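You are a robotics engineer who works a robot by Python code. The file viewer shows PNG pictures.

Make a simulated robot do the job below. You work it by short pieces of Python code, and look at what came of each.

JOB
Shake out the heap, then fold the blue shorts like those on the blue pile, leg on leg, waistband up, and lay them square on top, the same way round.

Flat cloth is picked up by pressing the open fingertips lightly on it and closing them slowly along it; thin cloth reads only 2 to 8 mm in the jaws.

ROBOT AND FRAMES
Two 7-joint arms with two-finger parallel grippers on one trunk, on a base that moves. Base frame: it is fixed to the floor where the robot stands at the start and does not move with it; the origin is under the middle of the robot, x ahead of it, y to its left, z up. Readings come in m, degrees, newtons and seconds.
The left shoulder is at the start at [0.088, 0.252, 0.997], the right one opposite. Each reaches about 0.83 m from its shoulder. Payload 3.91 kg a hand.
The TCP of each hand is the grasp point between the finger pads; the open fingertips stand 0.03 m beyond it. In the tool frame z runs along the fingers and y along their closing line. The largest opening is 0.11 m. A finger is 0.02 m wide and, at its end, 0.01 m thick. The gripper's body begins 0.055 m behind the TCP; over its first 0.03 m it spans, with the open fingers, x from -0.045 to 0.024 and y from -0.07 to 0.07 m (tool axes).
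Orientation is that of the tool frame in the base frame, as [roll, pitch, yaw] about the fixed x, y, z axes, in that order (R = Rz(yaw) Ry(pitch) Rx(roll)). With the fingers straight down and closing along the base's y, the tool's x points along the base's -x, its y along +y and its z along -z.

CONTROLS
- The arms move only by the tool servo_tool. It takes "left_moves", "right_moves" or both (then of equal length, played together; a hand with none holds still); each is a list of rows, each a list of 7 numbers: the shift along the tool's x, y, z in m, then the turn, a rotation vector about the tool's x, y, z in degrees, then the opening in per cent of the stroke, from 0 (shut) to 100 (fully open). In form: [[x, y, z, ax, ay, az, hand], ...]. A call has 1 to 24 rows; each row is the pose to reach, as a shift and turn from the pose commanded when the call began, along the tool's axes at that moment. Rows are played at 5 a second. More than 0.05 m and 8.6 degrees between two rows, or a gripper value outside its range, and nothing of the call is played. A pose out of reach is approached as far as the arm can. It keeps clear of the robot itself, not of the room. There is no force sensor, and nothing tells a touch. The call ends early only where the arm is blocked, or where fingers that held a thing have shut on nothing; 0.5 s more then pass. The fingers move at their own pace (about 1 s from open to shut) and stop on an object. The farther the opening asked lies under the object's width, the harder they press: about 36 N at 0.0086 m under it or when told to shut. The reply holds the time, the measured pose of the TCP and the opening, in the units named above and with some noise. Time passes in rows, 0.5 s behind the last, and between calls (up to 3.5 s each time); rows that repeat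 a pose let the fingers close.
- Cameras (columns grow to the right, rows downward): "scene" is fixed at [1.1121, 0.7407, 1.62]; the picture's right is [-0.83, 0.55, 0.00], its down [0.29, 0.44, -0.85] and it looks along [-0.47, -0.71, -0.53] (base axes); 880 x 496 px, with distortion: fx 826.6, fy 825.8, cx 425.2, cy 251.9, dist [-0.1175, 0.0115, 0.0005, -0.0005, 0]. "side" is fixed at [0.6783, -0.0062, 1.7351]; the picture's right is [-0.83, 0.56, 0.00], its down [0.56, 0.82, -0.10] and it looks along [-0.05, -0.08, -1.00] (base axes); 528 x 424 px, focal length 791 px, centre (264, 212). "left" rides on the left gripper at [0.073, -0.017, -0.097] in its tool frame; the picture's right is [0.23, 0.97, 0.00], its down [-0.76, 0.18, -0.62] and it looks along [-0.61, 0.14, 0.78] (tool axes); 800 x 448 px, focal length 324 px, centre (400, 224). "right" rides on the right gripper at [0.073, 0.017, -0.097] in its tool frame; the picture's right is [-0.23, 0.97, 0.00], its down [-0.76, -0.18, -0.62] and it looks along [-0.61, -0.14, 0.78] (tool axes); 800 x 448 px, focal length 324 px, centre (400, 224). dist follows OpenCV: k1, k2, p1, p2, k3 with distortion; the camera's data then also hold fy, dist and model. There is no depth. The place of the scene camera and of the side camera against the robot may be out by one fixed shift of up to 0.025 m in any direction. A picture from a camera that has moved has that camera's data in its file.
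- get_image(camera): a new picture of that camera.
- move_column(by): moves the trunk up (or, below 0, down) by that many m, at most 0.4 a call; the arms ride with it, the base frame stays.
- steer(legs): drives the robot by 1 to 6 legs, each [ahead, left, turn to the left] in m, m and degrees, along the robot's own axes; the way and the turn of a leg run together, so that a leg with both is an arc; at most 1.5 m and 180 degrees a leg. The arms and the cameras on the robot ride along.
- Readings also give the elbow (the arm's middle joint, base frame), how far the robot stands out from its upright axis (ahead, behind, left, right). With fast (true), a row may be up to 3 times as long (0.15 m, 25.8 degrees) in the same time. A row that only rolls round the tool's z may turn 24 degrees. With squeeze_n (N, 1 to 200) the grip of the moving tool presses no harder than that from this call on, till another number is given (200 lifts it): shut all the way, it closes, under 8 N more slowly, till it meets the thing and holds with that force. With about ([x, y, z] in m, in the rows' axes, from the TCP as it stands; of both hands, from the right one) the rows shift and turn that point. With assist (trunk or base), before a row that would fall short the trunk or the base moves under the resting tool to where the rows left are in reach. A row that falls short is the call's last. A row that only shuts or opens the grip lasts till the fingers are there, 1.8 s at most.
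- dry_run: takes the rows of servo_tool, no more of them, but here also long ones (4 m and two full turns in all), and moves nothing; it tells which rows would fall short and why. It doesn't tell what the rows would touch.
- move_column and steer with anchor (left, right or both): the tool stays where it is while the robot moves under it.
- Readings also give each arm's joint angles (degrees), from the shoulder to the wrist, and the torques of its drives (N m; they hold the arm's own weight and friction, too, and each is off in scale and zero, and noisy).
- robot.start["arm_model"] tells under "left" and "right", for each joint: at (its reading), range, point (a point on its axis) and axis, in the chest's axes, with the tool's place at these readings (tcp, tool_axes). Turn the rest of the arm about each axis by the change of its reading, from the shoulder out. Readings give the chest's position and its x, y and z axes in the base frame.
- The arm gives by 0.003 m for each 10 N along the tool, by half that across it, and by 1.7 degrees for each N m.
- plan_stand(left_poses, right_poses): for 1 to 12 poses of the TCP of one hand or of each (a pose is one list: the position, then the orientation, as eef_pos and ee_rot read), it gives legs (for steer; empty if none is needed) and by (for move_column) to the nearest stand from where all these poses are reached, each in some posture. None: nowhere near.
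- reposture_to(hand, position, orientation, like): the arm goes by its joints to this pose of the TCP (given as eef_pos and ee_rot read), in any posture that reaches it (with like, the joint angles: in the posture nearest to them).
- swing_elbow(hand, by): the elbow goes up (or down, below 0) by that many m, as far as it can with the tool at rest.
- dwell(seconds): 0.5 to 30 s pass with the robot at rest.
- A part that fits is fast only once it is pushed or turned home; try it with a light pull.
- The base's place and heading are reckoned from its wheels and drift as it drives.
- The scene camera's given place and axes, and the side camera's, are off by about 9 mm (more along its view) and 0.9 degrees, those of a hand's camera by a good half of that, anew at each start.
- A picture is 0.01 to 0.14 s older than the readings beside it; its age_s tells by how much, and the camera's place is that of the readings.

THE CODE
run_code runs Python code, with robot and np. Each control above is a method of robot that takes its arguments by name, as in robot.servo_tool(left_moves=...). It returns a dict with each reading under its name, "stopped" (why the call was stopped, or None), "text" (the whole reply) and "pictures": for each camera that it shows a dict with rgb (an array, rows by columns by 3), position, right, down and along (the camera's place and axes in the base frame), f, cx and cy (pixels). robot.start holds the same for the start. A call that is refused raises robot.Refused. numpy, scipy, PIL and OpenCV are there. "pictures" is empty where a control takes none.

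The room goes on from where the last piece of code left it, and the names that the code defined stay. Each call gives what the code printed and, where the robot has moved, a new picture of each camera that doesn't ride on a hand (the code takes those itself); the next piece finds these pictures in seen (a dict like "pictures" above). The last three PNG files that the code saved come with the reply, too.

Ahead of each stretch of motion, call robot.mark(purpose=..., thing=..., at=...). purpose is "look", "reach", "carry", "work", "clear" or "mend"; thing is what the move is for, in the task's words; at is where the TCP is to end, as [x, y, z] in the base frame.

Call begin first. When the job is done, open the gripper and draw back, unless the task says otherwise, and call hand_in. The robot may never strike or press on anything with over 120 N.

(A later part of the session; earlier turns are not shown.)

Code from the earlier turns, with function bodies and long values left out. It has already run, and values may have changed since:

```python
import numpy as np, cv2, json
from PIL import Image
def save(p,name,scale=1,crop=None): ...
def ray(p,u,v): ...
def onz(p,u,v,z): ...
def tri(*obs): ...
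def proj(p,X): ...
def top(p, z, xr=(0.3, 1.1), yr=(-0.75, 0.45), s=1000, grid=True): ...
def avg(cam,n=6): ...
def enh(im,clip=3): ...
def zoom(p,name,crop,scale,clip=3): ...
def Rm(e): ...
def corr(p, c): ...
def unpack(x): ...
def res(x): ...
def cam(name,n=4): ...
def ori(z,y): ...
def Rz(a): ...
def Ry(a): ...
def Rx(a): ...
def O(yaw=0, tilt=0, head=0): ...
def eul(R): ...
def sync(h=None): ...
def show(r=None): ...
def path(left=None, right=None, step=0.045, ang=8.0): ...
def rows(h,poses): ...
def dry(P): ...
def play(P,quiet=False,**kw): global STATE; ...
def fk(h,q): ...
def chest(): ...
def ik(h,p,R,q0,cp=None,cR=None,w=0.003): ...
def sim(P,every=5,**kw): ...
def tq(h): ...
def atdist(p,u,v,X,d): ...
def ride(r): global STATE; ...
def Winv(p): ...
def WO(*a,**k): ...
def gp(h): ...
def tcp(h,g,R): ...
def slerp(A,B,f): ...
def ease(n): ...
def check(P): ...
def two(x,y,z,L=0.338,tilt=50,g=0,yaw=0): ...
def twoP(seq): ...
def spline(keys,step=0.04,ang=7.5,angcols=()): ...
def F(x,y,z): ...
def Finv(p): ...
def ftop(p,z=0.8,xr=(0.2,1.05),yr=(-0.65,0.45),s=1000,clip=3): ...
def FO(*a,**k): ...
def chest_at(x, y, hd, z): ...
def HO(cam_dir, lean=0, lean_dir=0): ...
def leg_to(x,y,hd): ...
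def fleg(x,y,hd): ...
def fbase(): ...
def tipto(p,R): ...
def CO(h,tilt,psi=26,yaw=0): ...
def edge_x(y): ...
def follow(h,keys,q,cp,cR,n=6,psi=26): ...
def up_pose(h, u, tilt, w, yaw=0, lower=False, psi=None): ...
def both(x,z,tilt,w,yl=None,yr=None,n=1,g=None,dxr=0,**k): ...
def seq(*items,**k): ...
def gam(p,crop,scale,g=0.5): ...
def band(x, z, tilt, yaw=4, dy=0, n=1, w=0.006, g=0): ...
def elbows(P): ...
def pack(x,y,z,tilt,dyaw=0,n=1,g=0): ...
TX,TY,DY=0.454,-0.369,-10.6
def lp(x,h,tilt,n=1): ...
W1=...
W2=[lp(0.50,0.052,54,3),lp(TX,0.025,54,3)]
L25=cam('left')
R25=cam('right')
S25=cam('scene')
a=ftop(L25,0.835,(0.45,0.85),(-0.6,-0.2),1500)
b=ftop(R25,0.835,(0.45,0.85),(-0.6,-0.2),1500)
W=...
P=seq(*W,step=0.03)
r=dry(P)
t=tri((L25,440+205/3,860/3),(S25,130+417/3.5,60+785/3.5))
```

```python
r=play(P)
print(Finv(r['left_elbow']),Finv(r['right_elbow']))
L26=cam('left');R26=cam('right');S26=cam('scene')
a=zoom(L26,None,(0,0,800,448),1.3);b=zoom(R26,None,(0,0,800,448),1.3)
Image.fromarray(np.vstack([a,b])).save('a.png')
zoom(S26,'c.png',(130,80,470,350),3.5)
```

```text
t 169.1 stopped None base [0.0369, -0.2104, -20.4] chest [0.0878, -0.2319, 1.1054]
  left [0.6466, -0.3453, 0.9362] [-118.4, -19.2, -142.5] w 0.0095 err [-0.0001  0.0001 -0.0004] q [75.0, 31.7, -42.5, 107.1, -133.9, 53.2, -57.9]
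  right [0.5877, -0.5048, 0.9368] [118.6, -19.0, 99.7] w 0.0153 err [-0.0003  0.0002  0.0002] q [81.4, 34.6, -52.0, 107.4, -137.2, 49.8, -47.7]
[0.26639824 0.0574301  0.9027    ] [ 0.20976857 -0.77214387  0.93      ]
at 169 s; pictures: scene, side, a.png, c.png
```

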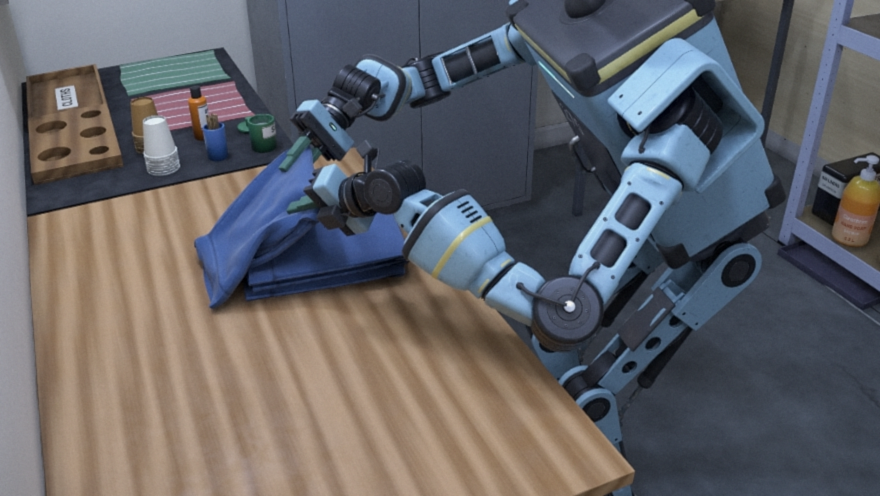

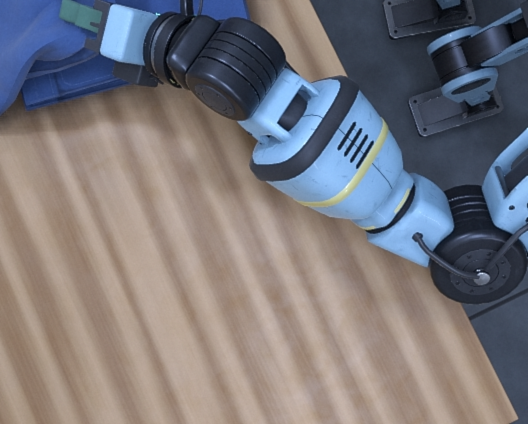

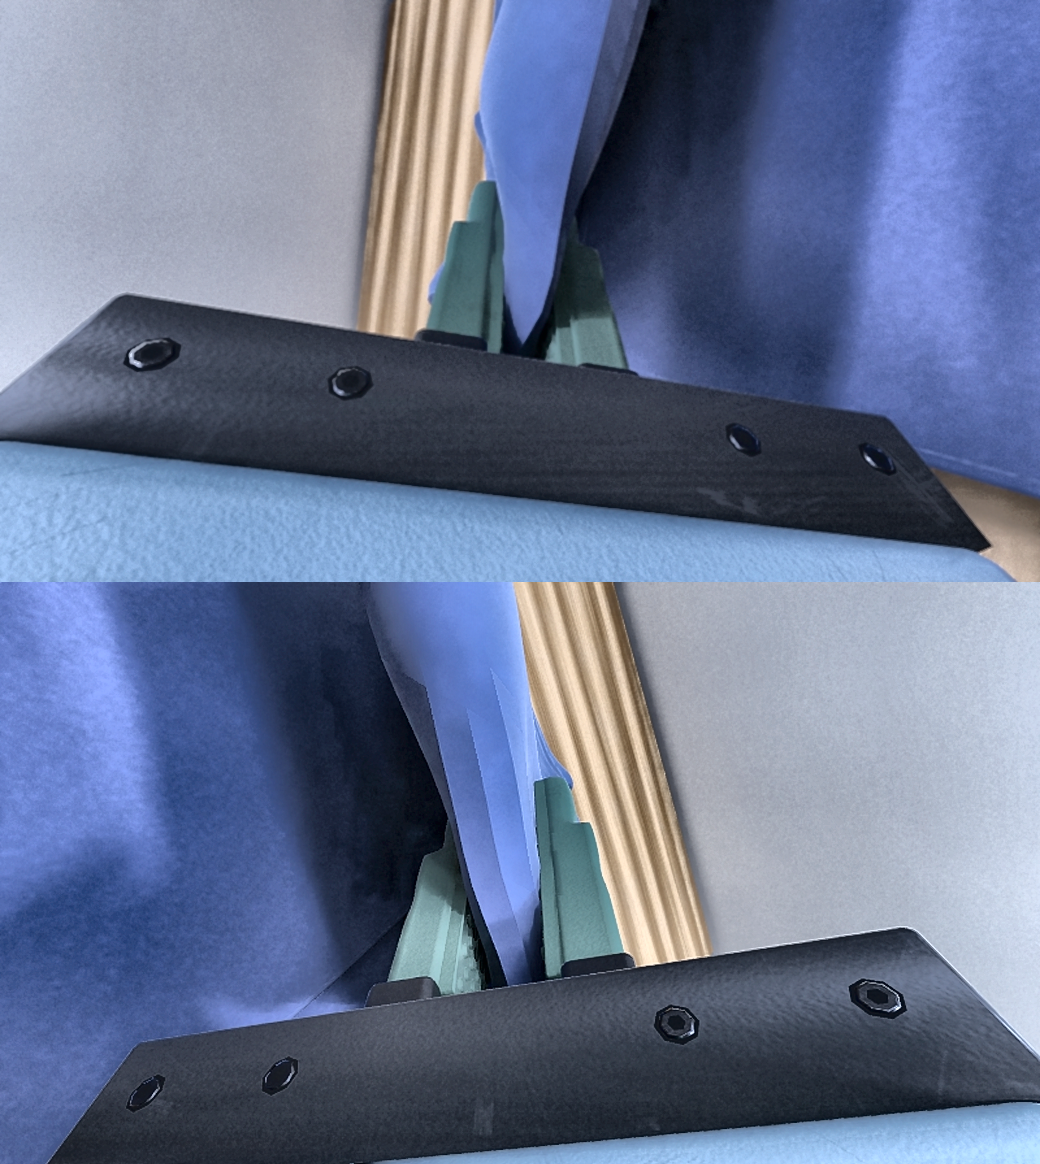

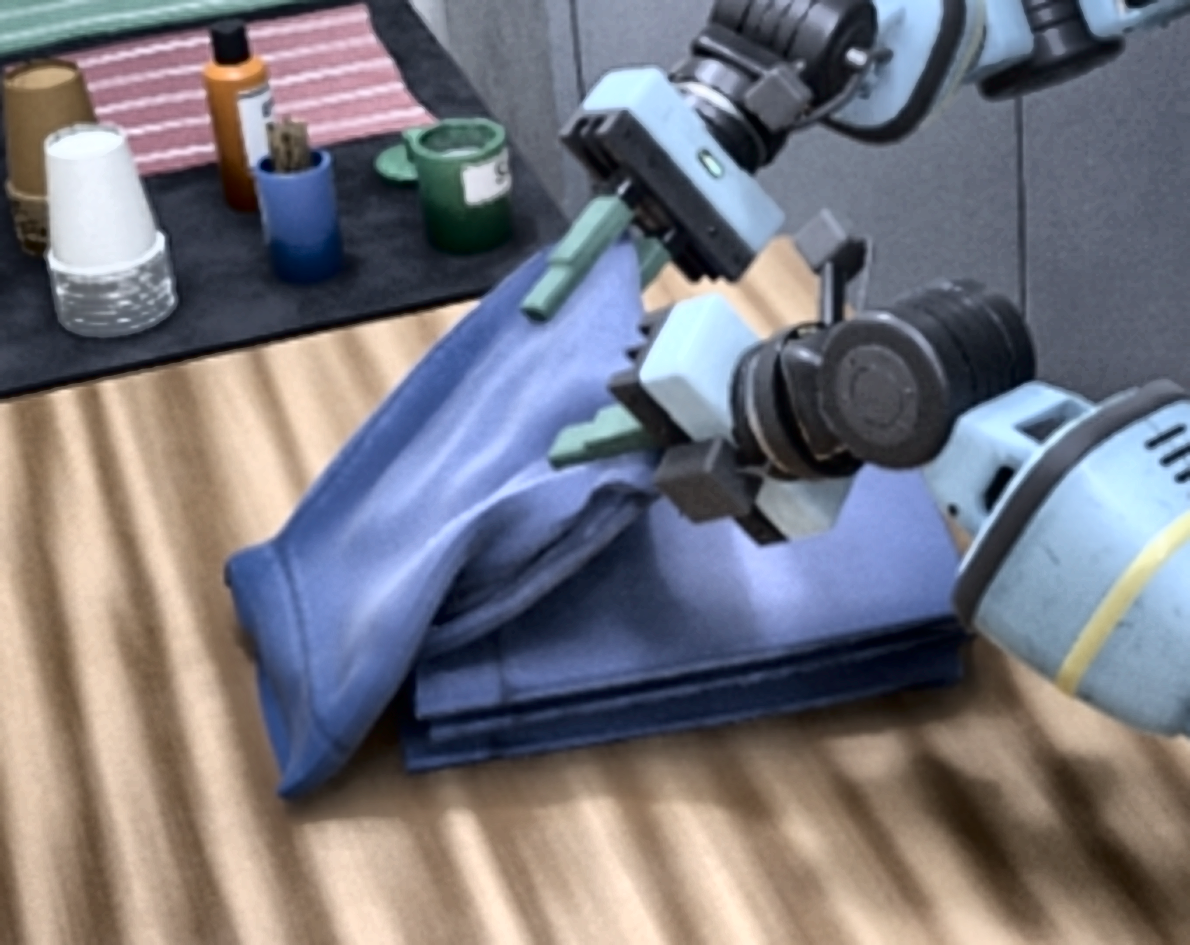

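```python
W=[lp(0.53,0.068,55,3),lp(0.49,0.045,54,3),lp(0.464,0.028,54,3)]
P=seq(*W,step=0.03);r=dry(P);elbows(P)
if 'every row is in reach' in r['text']:
    r=play(P)
    print(Finv(r['left_elbow']),Finv(r['right_elbow']))
    L27=cam('left');R27=cam('right');S27=cam('scene');D27=cam('side')
    a=zoom(L27,None,(0,0,800,448),1.3);b=zoom(R27,None,(0,0,800,448),1.3)
    Image.fromarray(np.vstack([a,b])).save('a.png')
    zoom(S27,'c.png',(190,90,490,330),4)
    c=ftop(D27,0.84,(0.3,0.75),(-0.6,-0.15),1500);d=ftop(S27,0.84,(0.3,0.75),(-0.6,-0.15),1500)
    Image.fromarray(np.hstack([c,d])).save('b.png')
```

```text
9 rows: every row is in reach
left elbow lowest [0.194 0.092 0.86 ] last [0.194 0.092 0.86 ]
right elbow lowest [ 0.136 -0.799  0.888] last [ 0.136 -0.799  0.888]
t 171.4 stopped None base [0.0369, -0.2104, -20.4] chest [0.0878, -0.2319, 1.1054]
  left [0.5413, -0.3108, 0.8757] [-119.9, -20.0, -142.2] w 0.0096 err [-0.0005 -0.0005  0.0004] q [57.4, 37.3, -42.5, 126.6, -148.2, 54.1, -47.8]
  right [0.4834, -0.4691, 0.8757] [120.1, -20.2, 99.2] w 0.0154 err [0.0004 0.0008 0.0004] q [64.0, 41.2, -51.1, 126.8, -152.7, 52.1, -37.1]
[0.19299241 0.0927855  0.859     ] [ 0.13595356 -0.79704735  0.8849    ]
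at 171 s; pictures: scene, side, a.png, c.png, b.png
```

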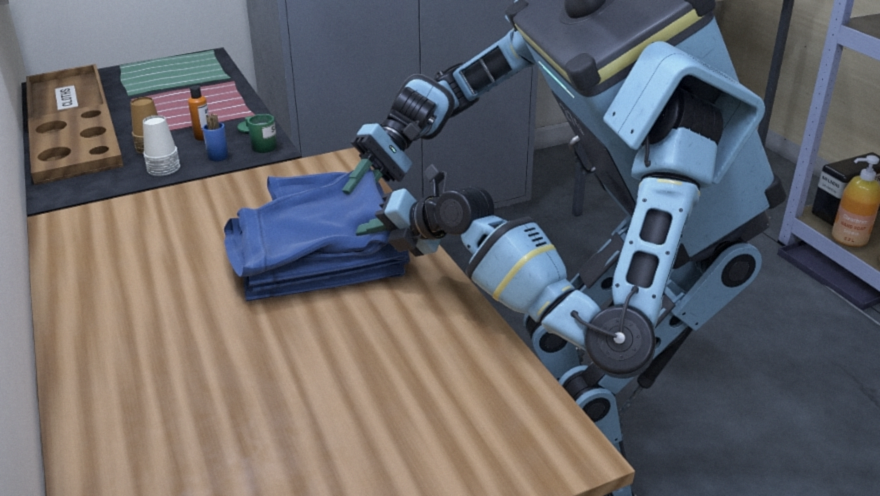

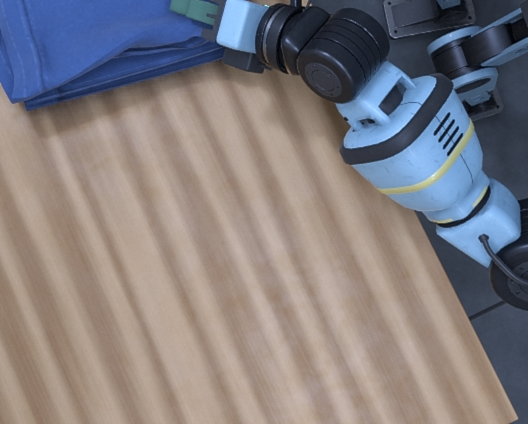

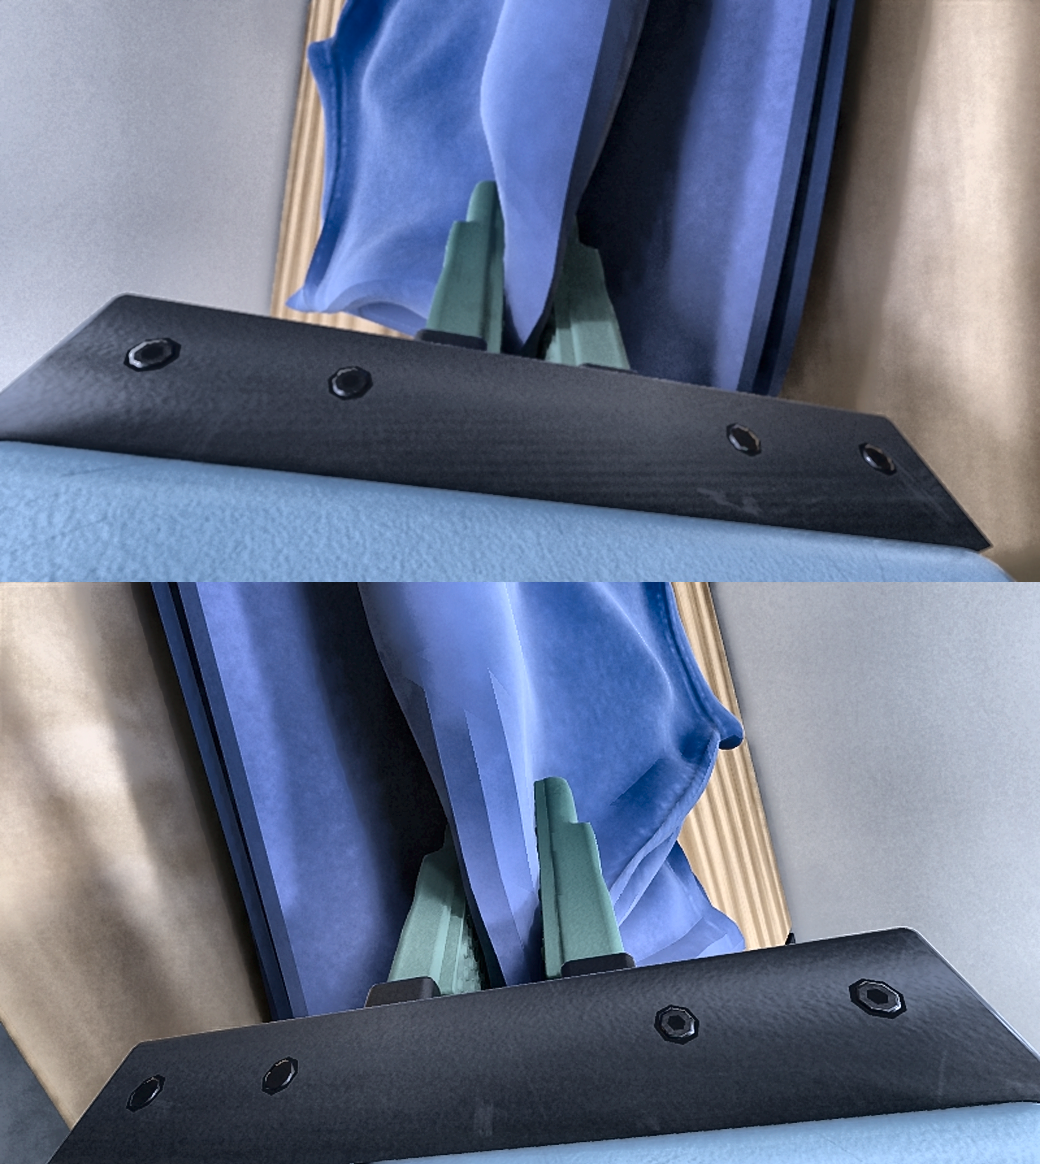

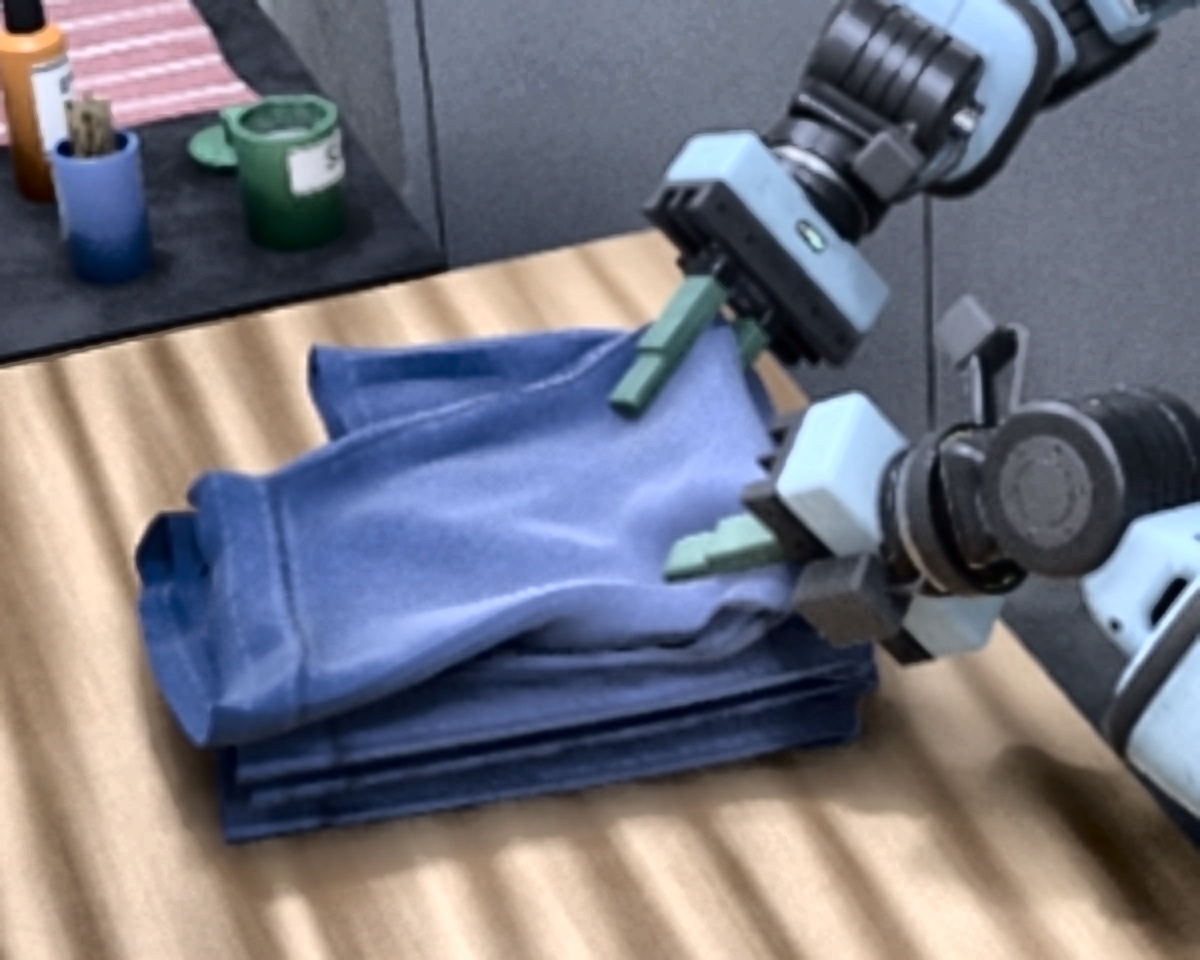

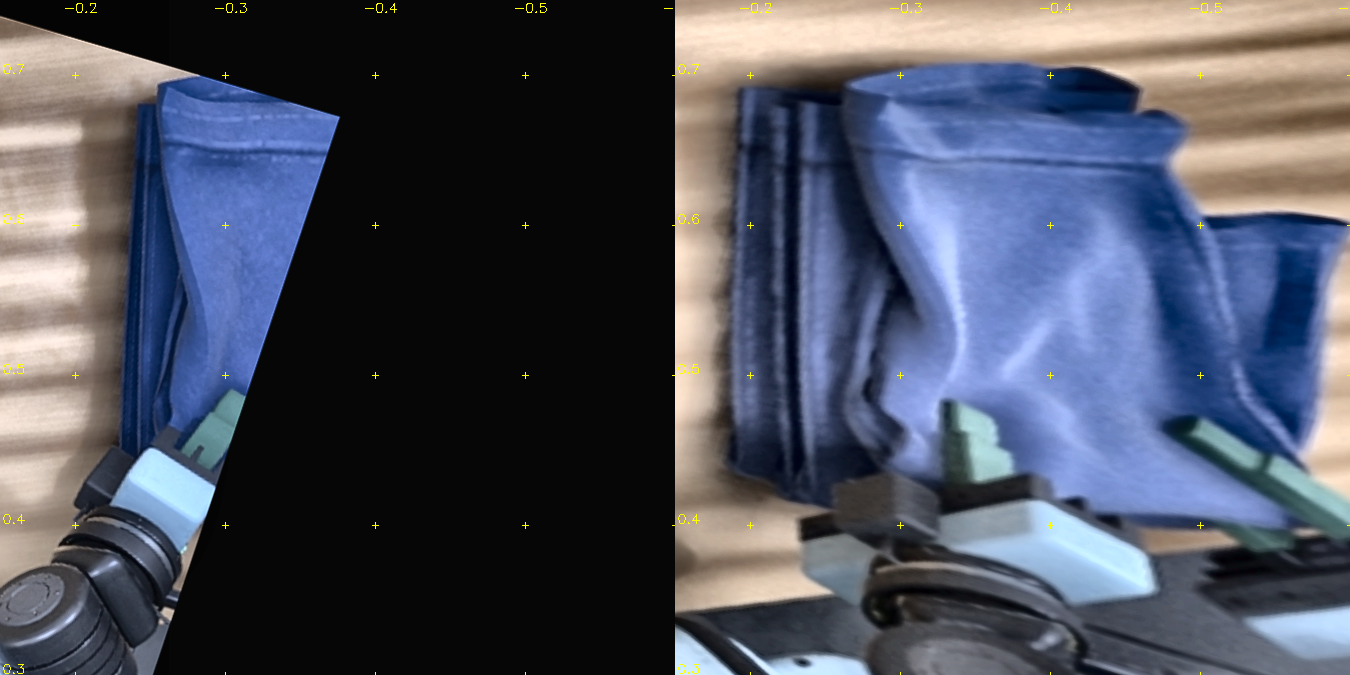

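```python
a=zoom(R27,None,(400,60,640,320),4,3);b=zoom(L27,None,(180,0,420,260),4,3)
Image.fromarray(np.hstack([b,a])).save('a.png')
def s4(u,v): return (S27,190+u/4,90+v/4)
for nm,o in dict(hem=[s4(312,347),(R27,742/1.3,945/1.3-448)],wr1=[s4(205,473),(R27,715/1.3,735/1.3-448)],wr2=[s4(160,515),(R27,735/1.3,745/1.3-448)],wl=[s4(205,742),(L27,288/1.3,302/1.3)]).items():
    t=tri(*o);print(nm,Finv(t[0]).round(3),t[1])
# overlay pile outline on the scene picture
im=zoom(S27,None,(190,90,490,330),4).copy()
pts=[(0.413,-0.243),(0.681,-0.253),(0.668,-0.445),(0.595,-0.47),(0.593,-0.542),(0.396,-0.516)]
for z,c in((0.83,(255,255,0)),(0.85,(255,0,0))):
    uv=(proj(S27,np.array([F(x,y,z) for x,y in pts]))-[190,90])*4+1.5
    cv2.polylines(im,[uv.round().astype(np.int32)],True,c,1)
Image.fromarray(im).save('c.png')
```

```text
hem [ 0.606 -0.538  0.872] [0.0012, 0.0012]
wr1 [ 0.667 -0.417  0.871] [0.0076, 0.0076]
wr2 [ 0.692 -0.42   0.865] [0.0039, 0.0039]
wl [ 0.694 -0.254  0.858] [0.0088, 0.0088]
at 171 s; pictures: a.png, c.png
```

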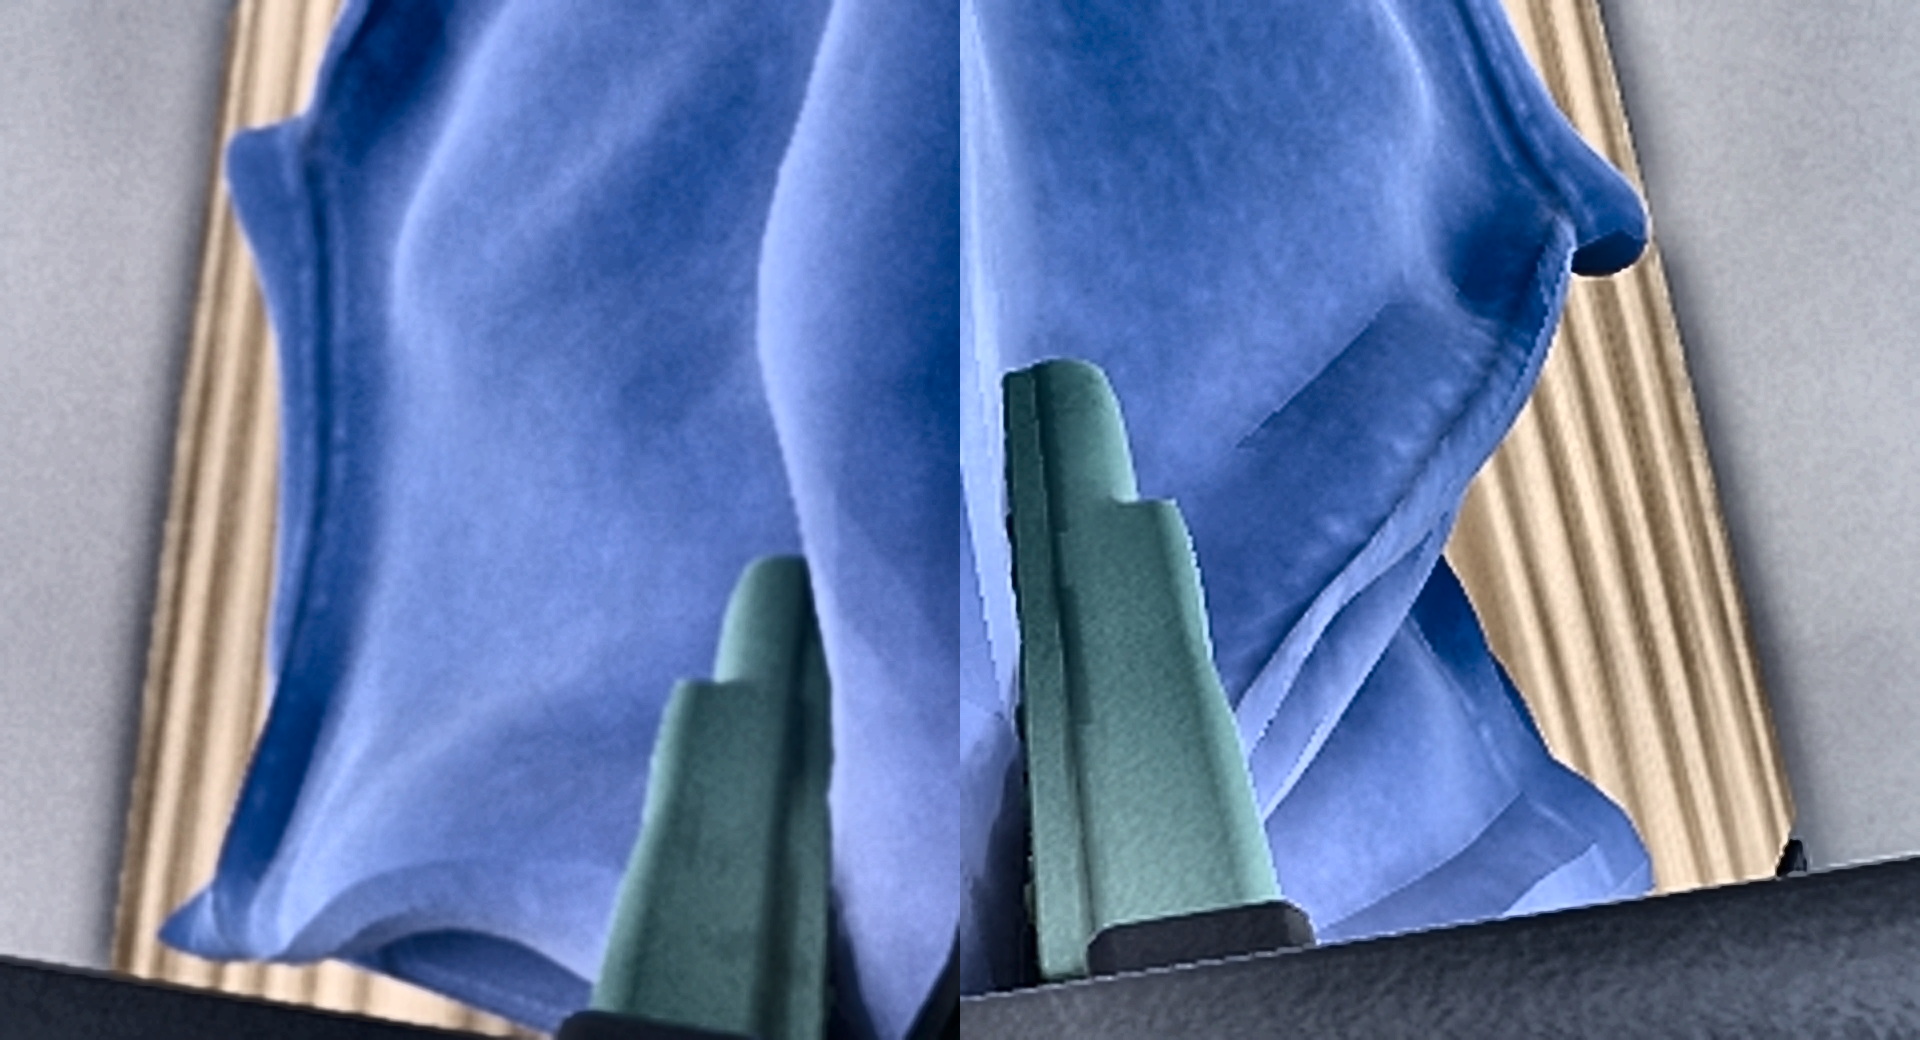

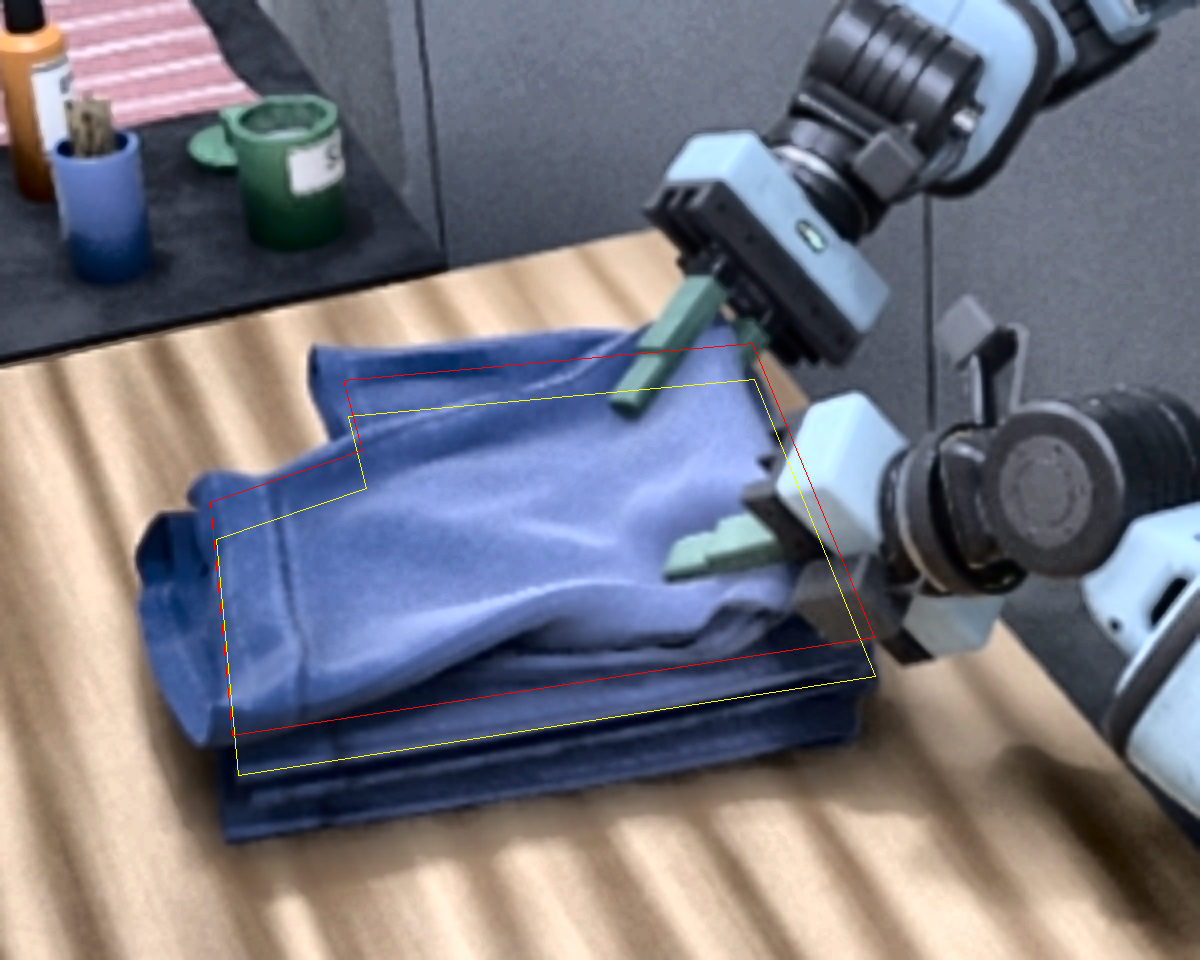

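```python
fin=pack(0.450,-0.359,0.855,54,DY,3)
def lowtip(p,R,h,w): 
    s=(1 if h=='left' else -1)
    return p+R@np.array([0,s*w/2,0.03])
wn={'left':0.0096,'right':0.0154}
def rel(dx,dout,dz,w,tilt=54,n=2):
    out=[]
    for h,f in zip(('left','right'),fin):
        u=Finv(lowtip(f[0],f[1],h,wn[h]));s=1 if h=='left' else -1
        u=u+Rz(-2.8)@np.array([dx,s*dout,dz])
        out.append(up_pose(h,u,tilt,w,yaw=5+DY,lower=True)+[n])
    return out
for h,f in zip(('left','right'),fin): print(h,Finv(lowtip(f[0],f[1],h,wn[h])))
Wr=[rel(0,0,0.001,0.04,n=3),rel(-0.03,0.015,0.001,0.045,n=3),rel(-0.07,0.035,0.004,0.045,n=3),rel(-0.085,0.06,0.04,0.05,tilt=46,n=2)]
P=seq(fin,*Wr,step=0.03);r=dry(P);elbows(P)
try: print(sim(P))
except Exception as e: print(e)
for j in robot.start['arm_model']['left']['joints'] if isinstance(robot.start['arm_model']['left'],dict) and 'joints' in robot.start['arm_model']['left'] else []: print(j['range'])
```

```text
left [ 0.45214482 -0.29148838  0.85111672]
right [ 0.44054293 -0.42579465  0.84877057]
14 rows: left hand would fall short: row 14 (row 14: joint 4 at its end (1 is at the shoulder); short by 0.024 m and 4.0 degrees; the last pose is in reach with the trunk moved by 0.05 m; with assist the robot looks for a place from which the rows are in reach)
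right hand would fall short: row 14 (row 14: joint 4 at its end (1 is at the shoulder); short by 0.024 m and 4.0 degrees; the last pose is in reach with the trunk moved by 0.05 m; with assist the robot looks for a place from which the rows are in reach)
left elbow lowest [0.189 0.096 0.86 ] last [0.161 0.176 0.925]
right elbow lowest [ 0.13  -0.792  0.877] last [ 0.096 -0.861  0.945]
left 4 [ 0.537 -0.299  0.878] [  56.   39.  -42.  129. -147.   55.  -47.] 0.0 0.0
left 9 [ 0.507 -0.266  0.886] [  51.   45.  -39.  137. -148.   55.  -44.] 0.0 0.0
left 13 [ 0.485 -0.219  0.926] [  54.   54.  -30.  142. -126.   60.  -43.] 0.011 2.3
right 4 [ 0.477 -0.458  0.877] [  63.   40.  -51.  128. -154.   54.  -36.] 0.0 0.0
right 9 [ 0.433 -0.466  0.883] [  59.   46.  -49.  137. -155.   55.  -33.] 0.0 0.0
right 13 [ 0.387 -0.491  0.924] [  68.   59.  -47.  142. -133.   55.  -31.] 0.011 2.2
None
at 171 s; pictures: scene, side
```

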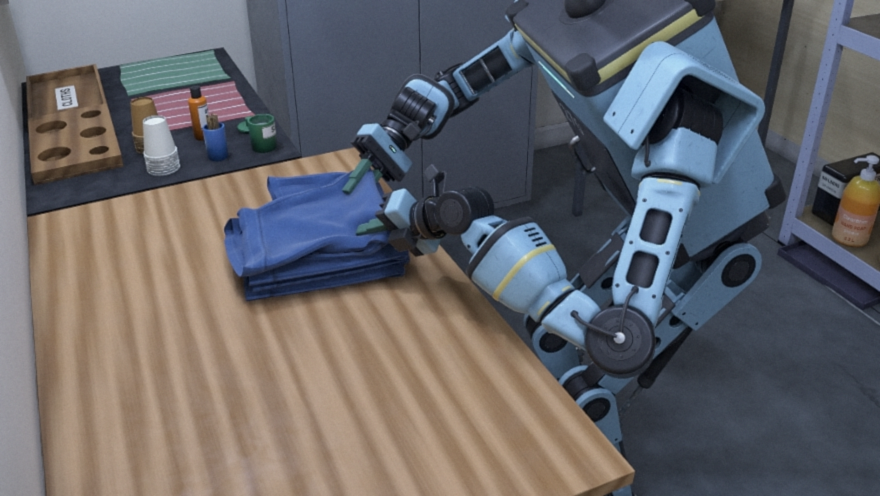

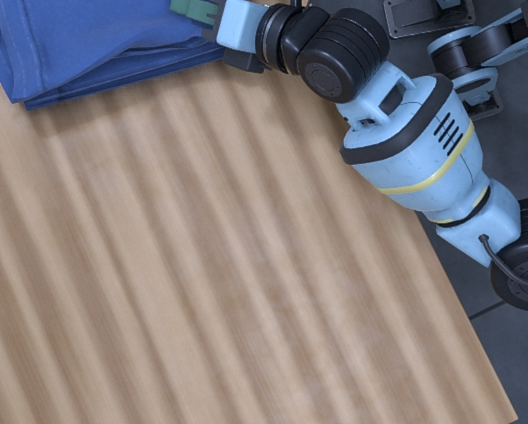

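```python
r=play(seq(fin,step=0.03))
S28=cam('scene');D28=cam('side');L28=cam('left');R28=cam('right')
def over(S,name):
    im=zoom(S,None,(190,90,490,330),4).copy()
    for z,c in((0.83,(255,255,0)),(0.85,(255,0,0))):
        uv=(proj(S,np.array([F(x,y,z) for x,y in pts]))-[190,90])*4+1.5
        cv2.polylines(im,[uv.round().astype(np.int32)],True,c,1)
    Image.fromarray(im).save(name)
over(S28,'c.png')
c=ftop(D28,0.845,(0.3,0.75),(-0.6,-0.15),1500);d=ftop(S28,0.85,(0.3,0.75),(-0.6,-0.15),1500)
Image.fromarray(np.hstack([c,d])).save('b.png')
a=zoom(L28,None,(0,0,800,448),1.3);b=zoom(R28,None,(0,0,800,448),1.3)
Image.fromarray(np.vstack([a,b])).save('a.png')
```

```text
t 172.3 stopped None base [0.0369, -0.2104, -20.4] chest [0.0874, -0.2321, 1.1054]
  left [0.5305, -0.2973, 0.8721] [-119.4, -20.0, -142.4] w 0.0095 err [-0.0006 -0.0009  0.0028] q [54.5, 39.7, -41.6, 129.3, -149.1, 52.7, -47.3]
  right [0.4723, -0.4563, 0.8721] [119.7, -20.2, 99.3] w 0.0152 err [-0.0001 -0.0002  0.0028] q [61.9, 40.2, -51.5, 129.0, -156.2, 53.4, -35.7]
at 172 s; pictures: scene, side, c.png, b.png, a.png
```

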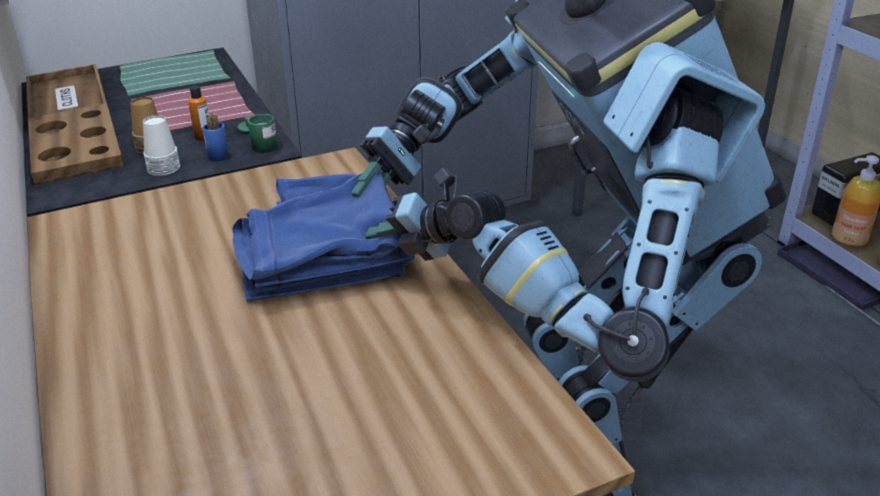

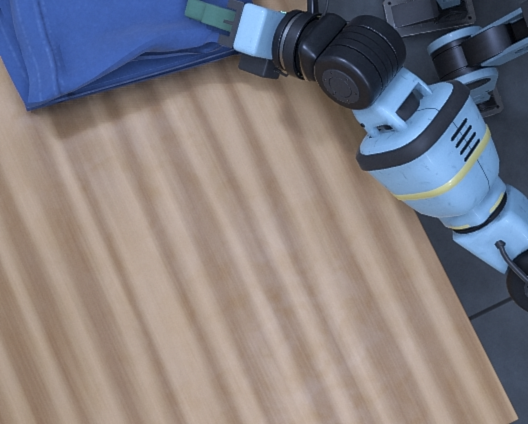

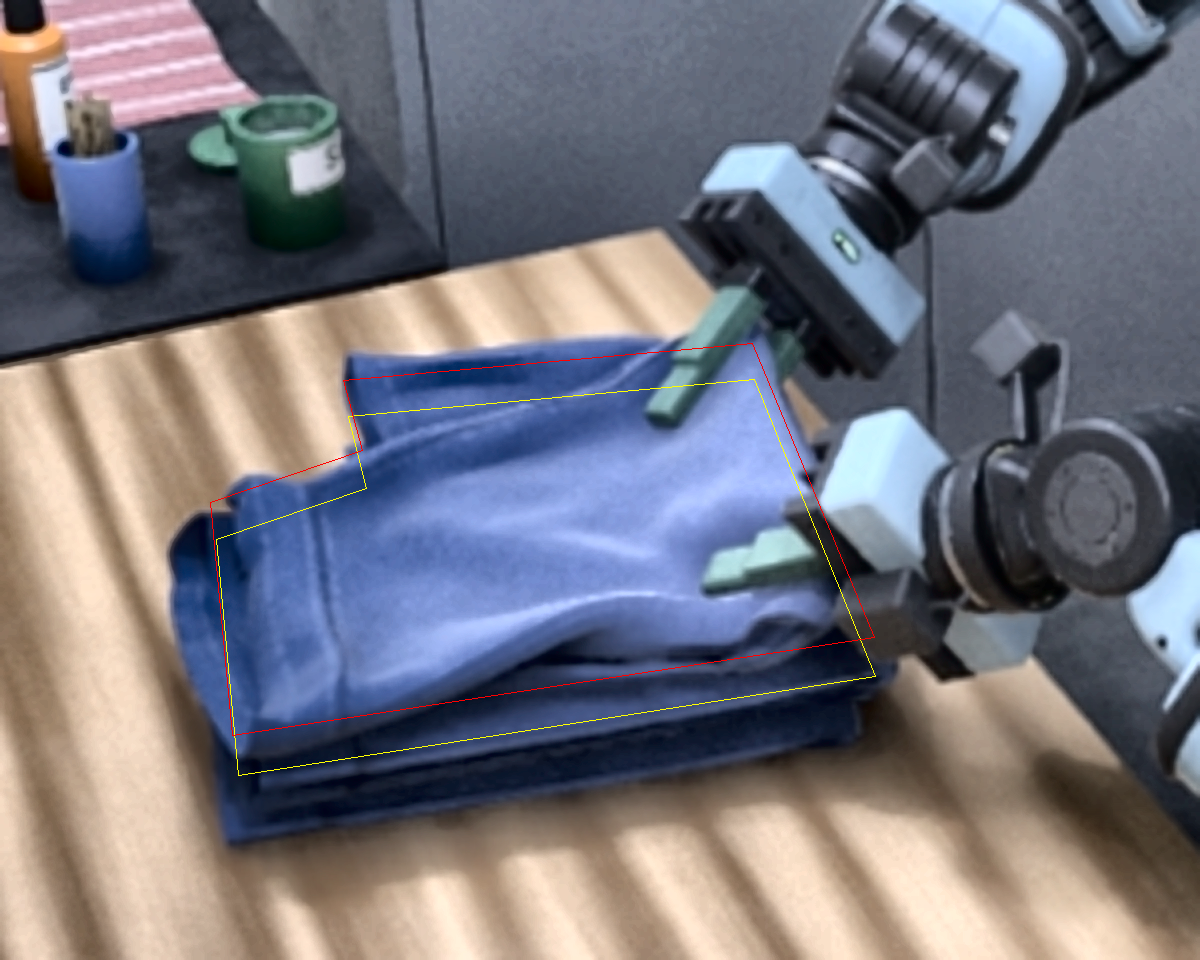

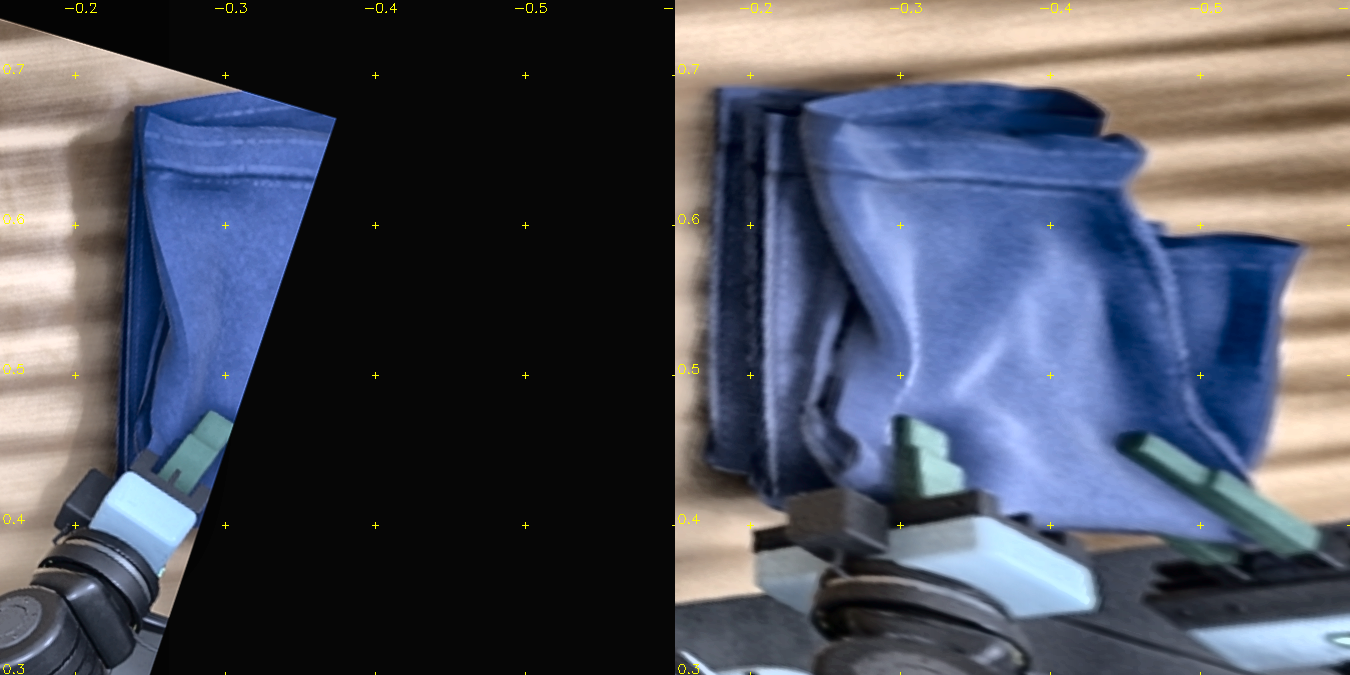

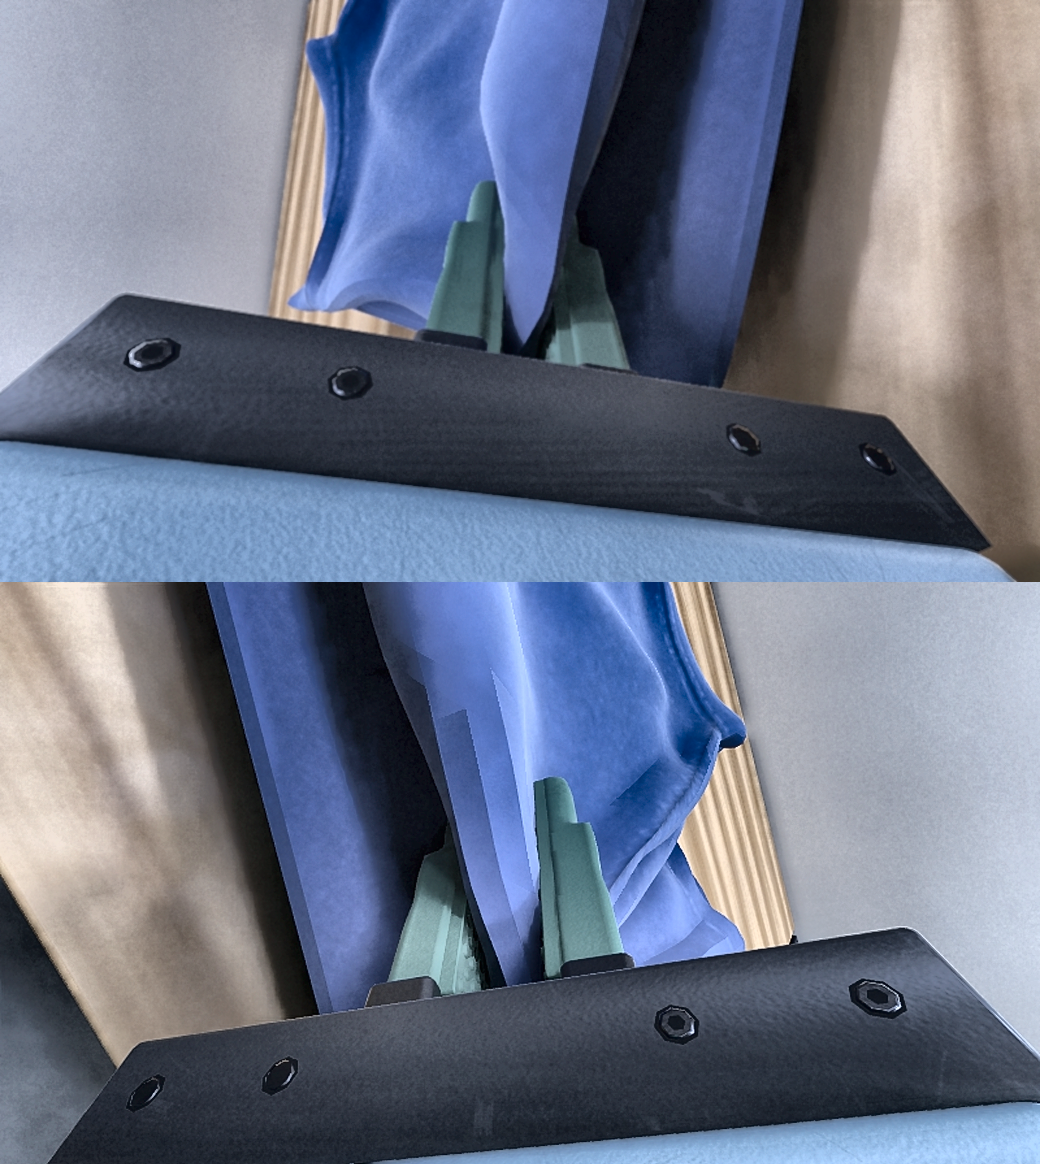

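```python
Wr=[pack(0.450,-0.359,0.864,54,DY,1),rel(0,0,0.010,0.036,n=3),rel(-0.03,0.015,0.010,0.042,n=3),rel(-0.07,0.04,0.010,0.045,n=3),rel(-0.078,0.075,0.012,0.05,n=2)]
P=seq(*Wr,step=0.03);r=dry(P);elbows(P)
if 'every row is in reach' in r['text']:
    robot.mark(purpose='clear',thing='folded blue shorts',at=[float(v) for v in Wr[-1][0][0]])
    r=play(P)
    S29=cam('scene');D29=cam('side');L29=cam('left');R29=cam('right')
    over(S29,'c.png')
    c=ftop(D29,0.845,(0.3,0.75),(-0.6,-0.15),1500);d=ftop(S29,0.85,(0.3,0.75),(-0.6,-0.15),1500)
    Image.fromarray(np.hstack([c,d])).save('b.png')
    a=zoom(L29,None,(0,0,800,448),1.3);b=zoom(R29,None,(0,0,800,448),1.3)
    Image.fromarray(np.vstack([a,b])).save('a.png')
```

```text
12 rows: every row is in reach
left elbow lowest [0.183 0.104 0.863] last [0.12  0.195 0.93 ]
right elbow lowest [ 0.134 -0.793  0.88 ] last [ 0.057 -0.872  0.942]
t 175.5 stopped None base [0.0369, -0.2104, -20.4] chest [0.0881, -0.2318, 1.1041]
  left [0.4942, -0.2049, 0.8971] [-120.5, -20.4, -141.8] w 0.0498 err [ 0.0022 -0.     -0.0005] q [42.0, 59.6, -29.6, 144.0, -142.2, 46.9, -42.4]
  right [0.3852, -0.5067, 0.895] [120.5, -20.2, 99.1] w 0.0509 err [ 0.0011 -0.0006 -0.0003] q [53.3, 61.1, -43.6, 144.1, -151.4, 47.4, -30.7]
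at 175 s; pictures: scene, side, c.png, b.png, a.png
```

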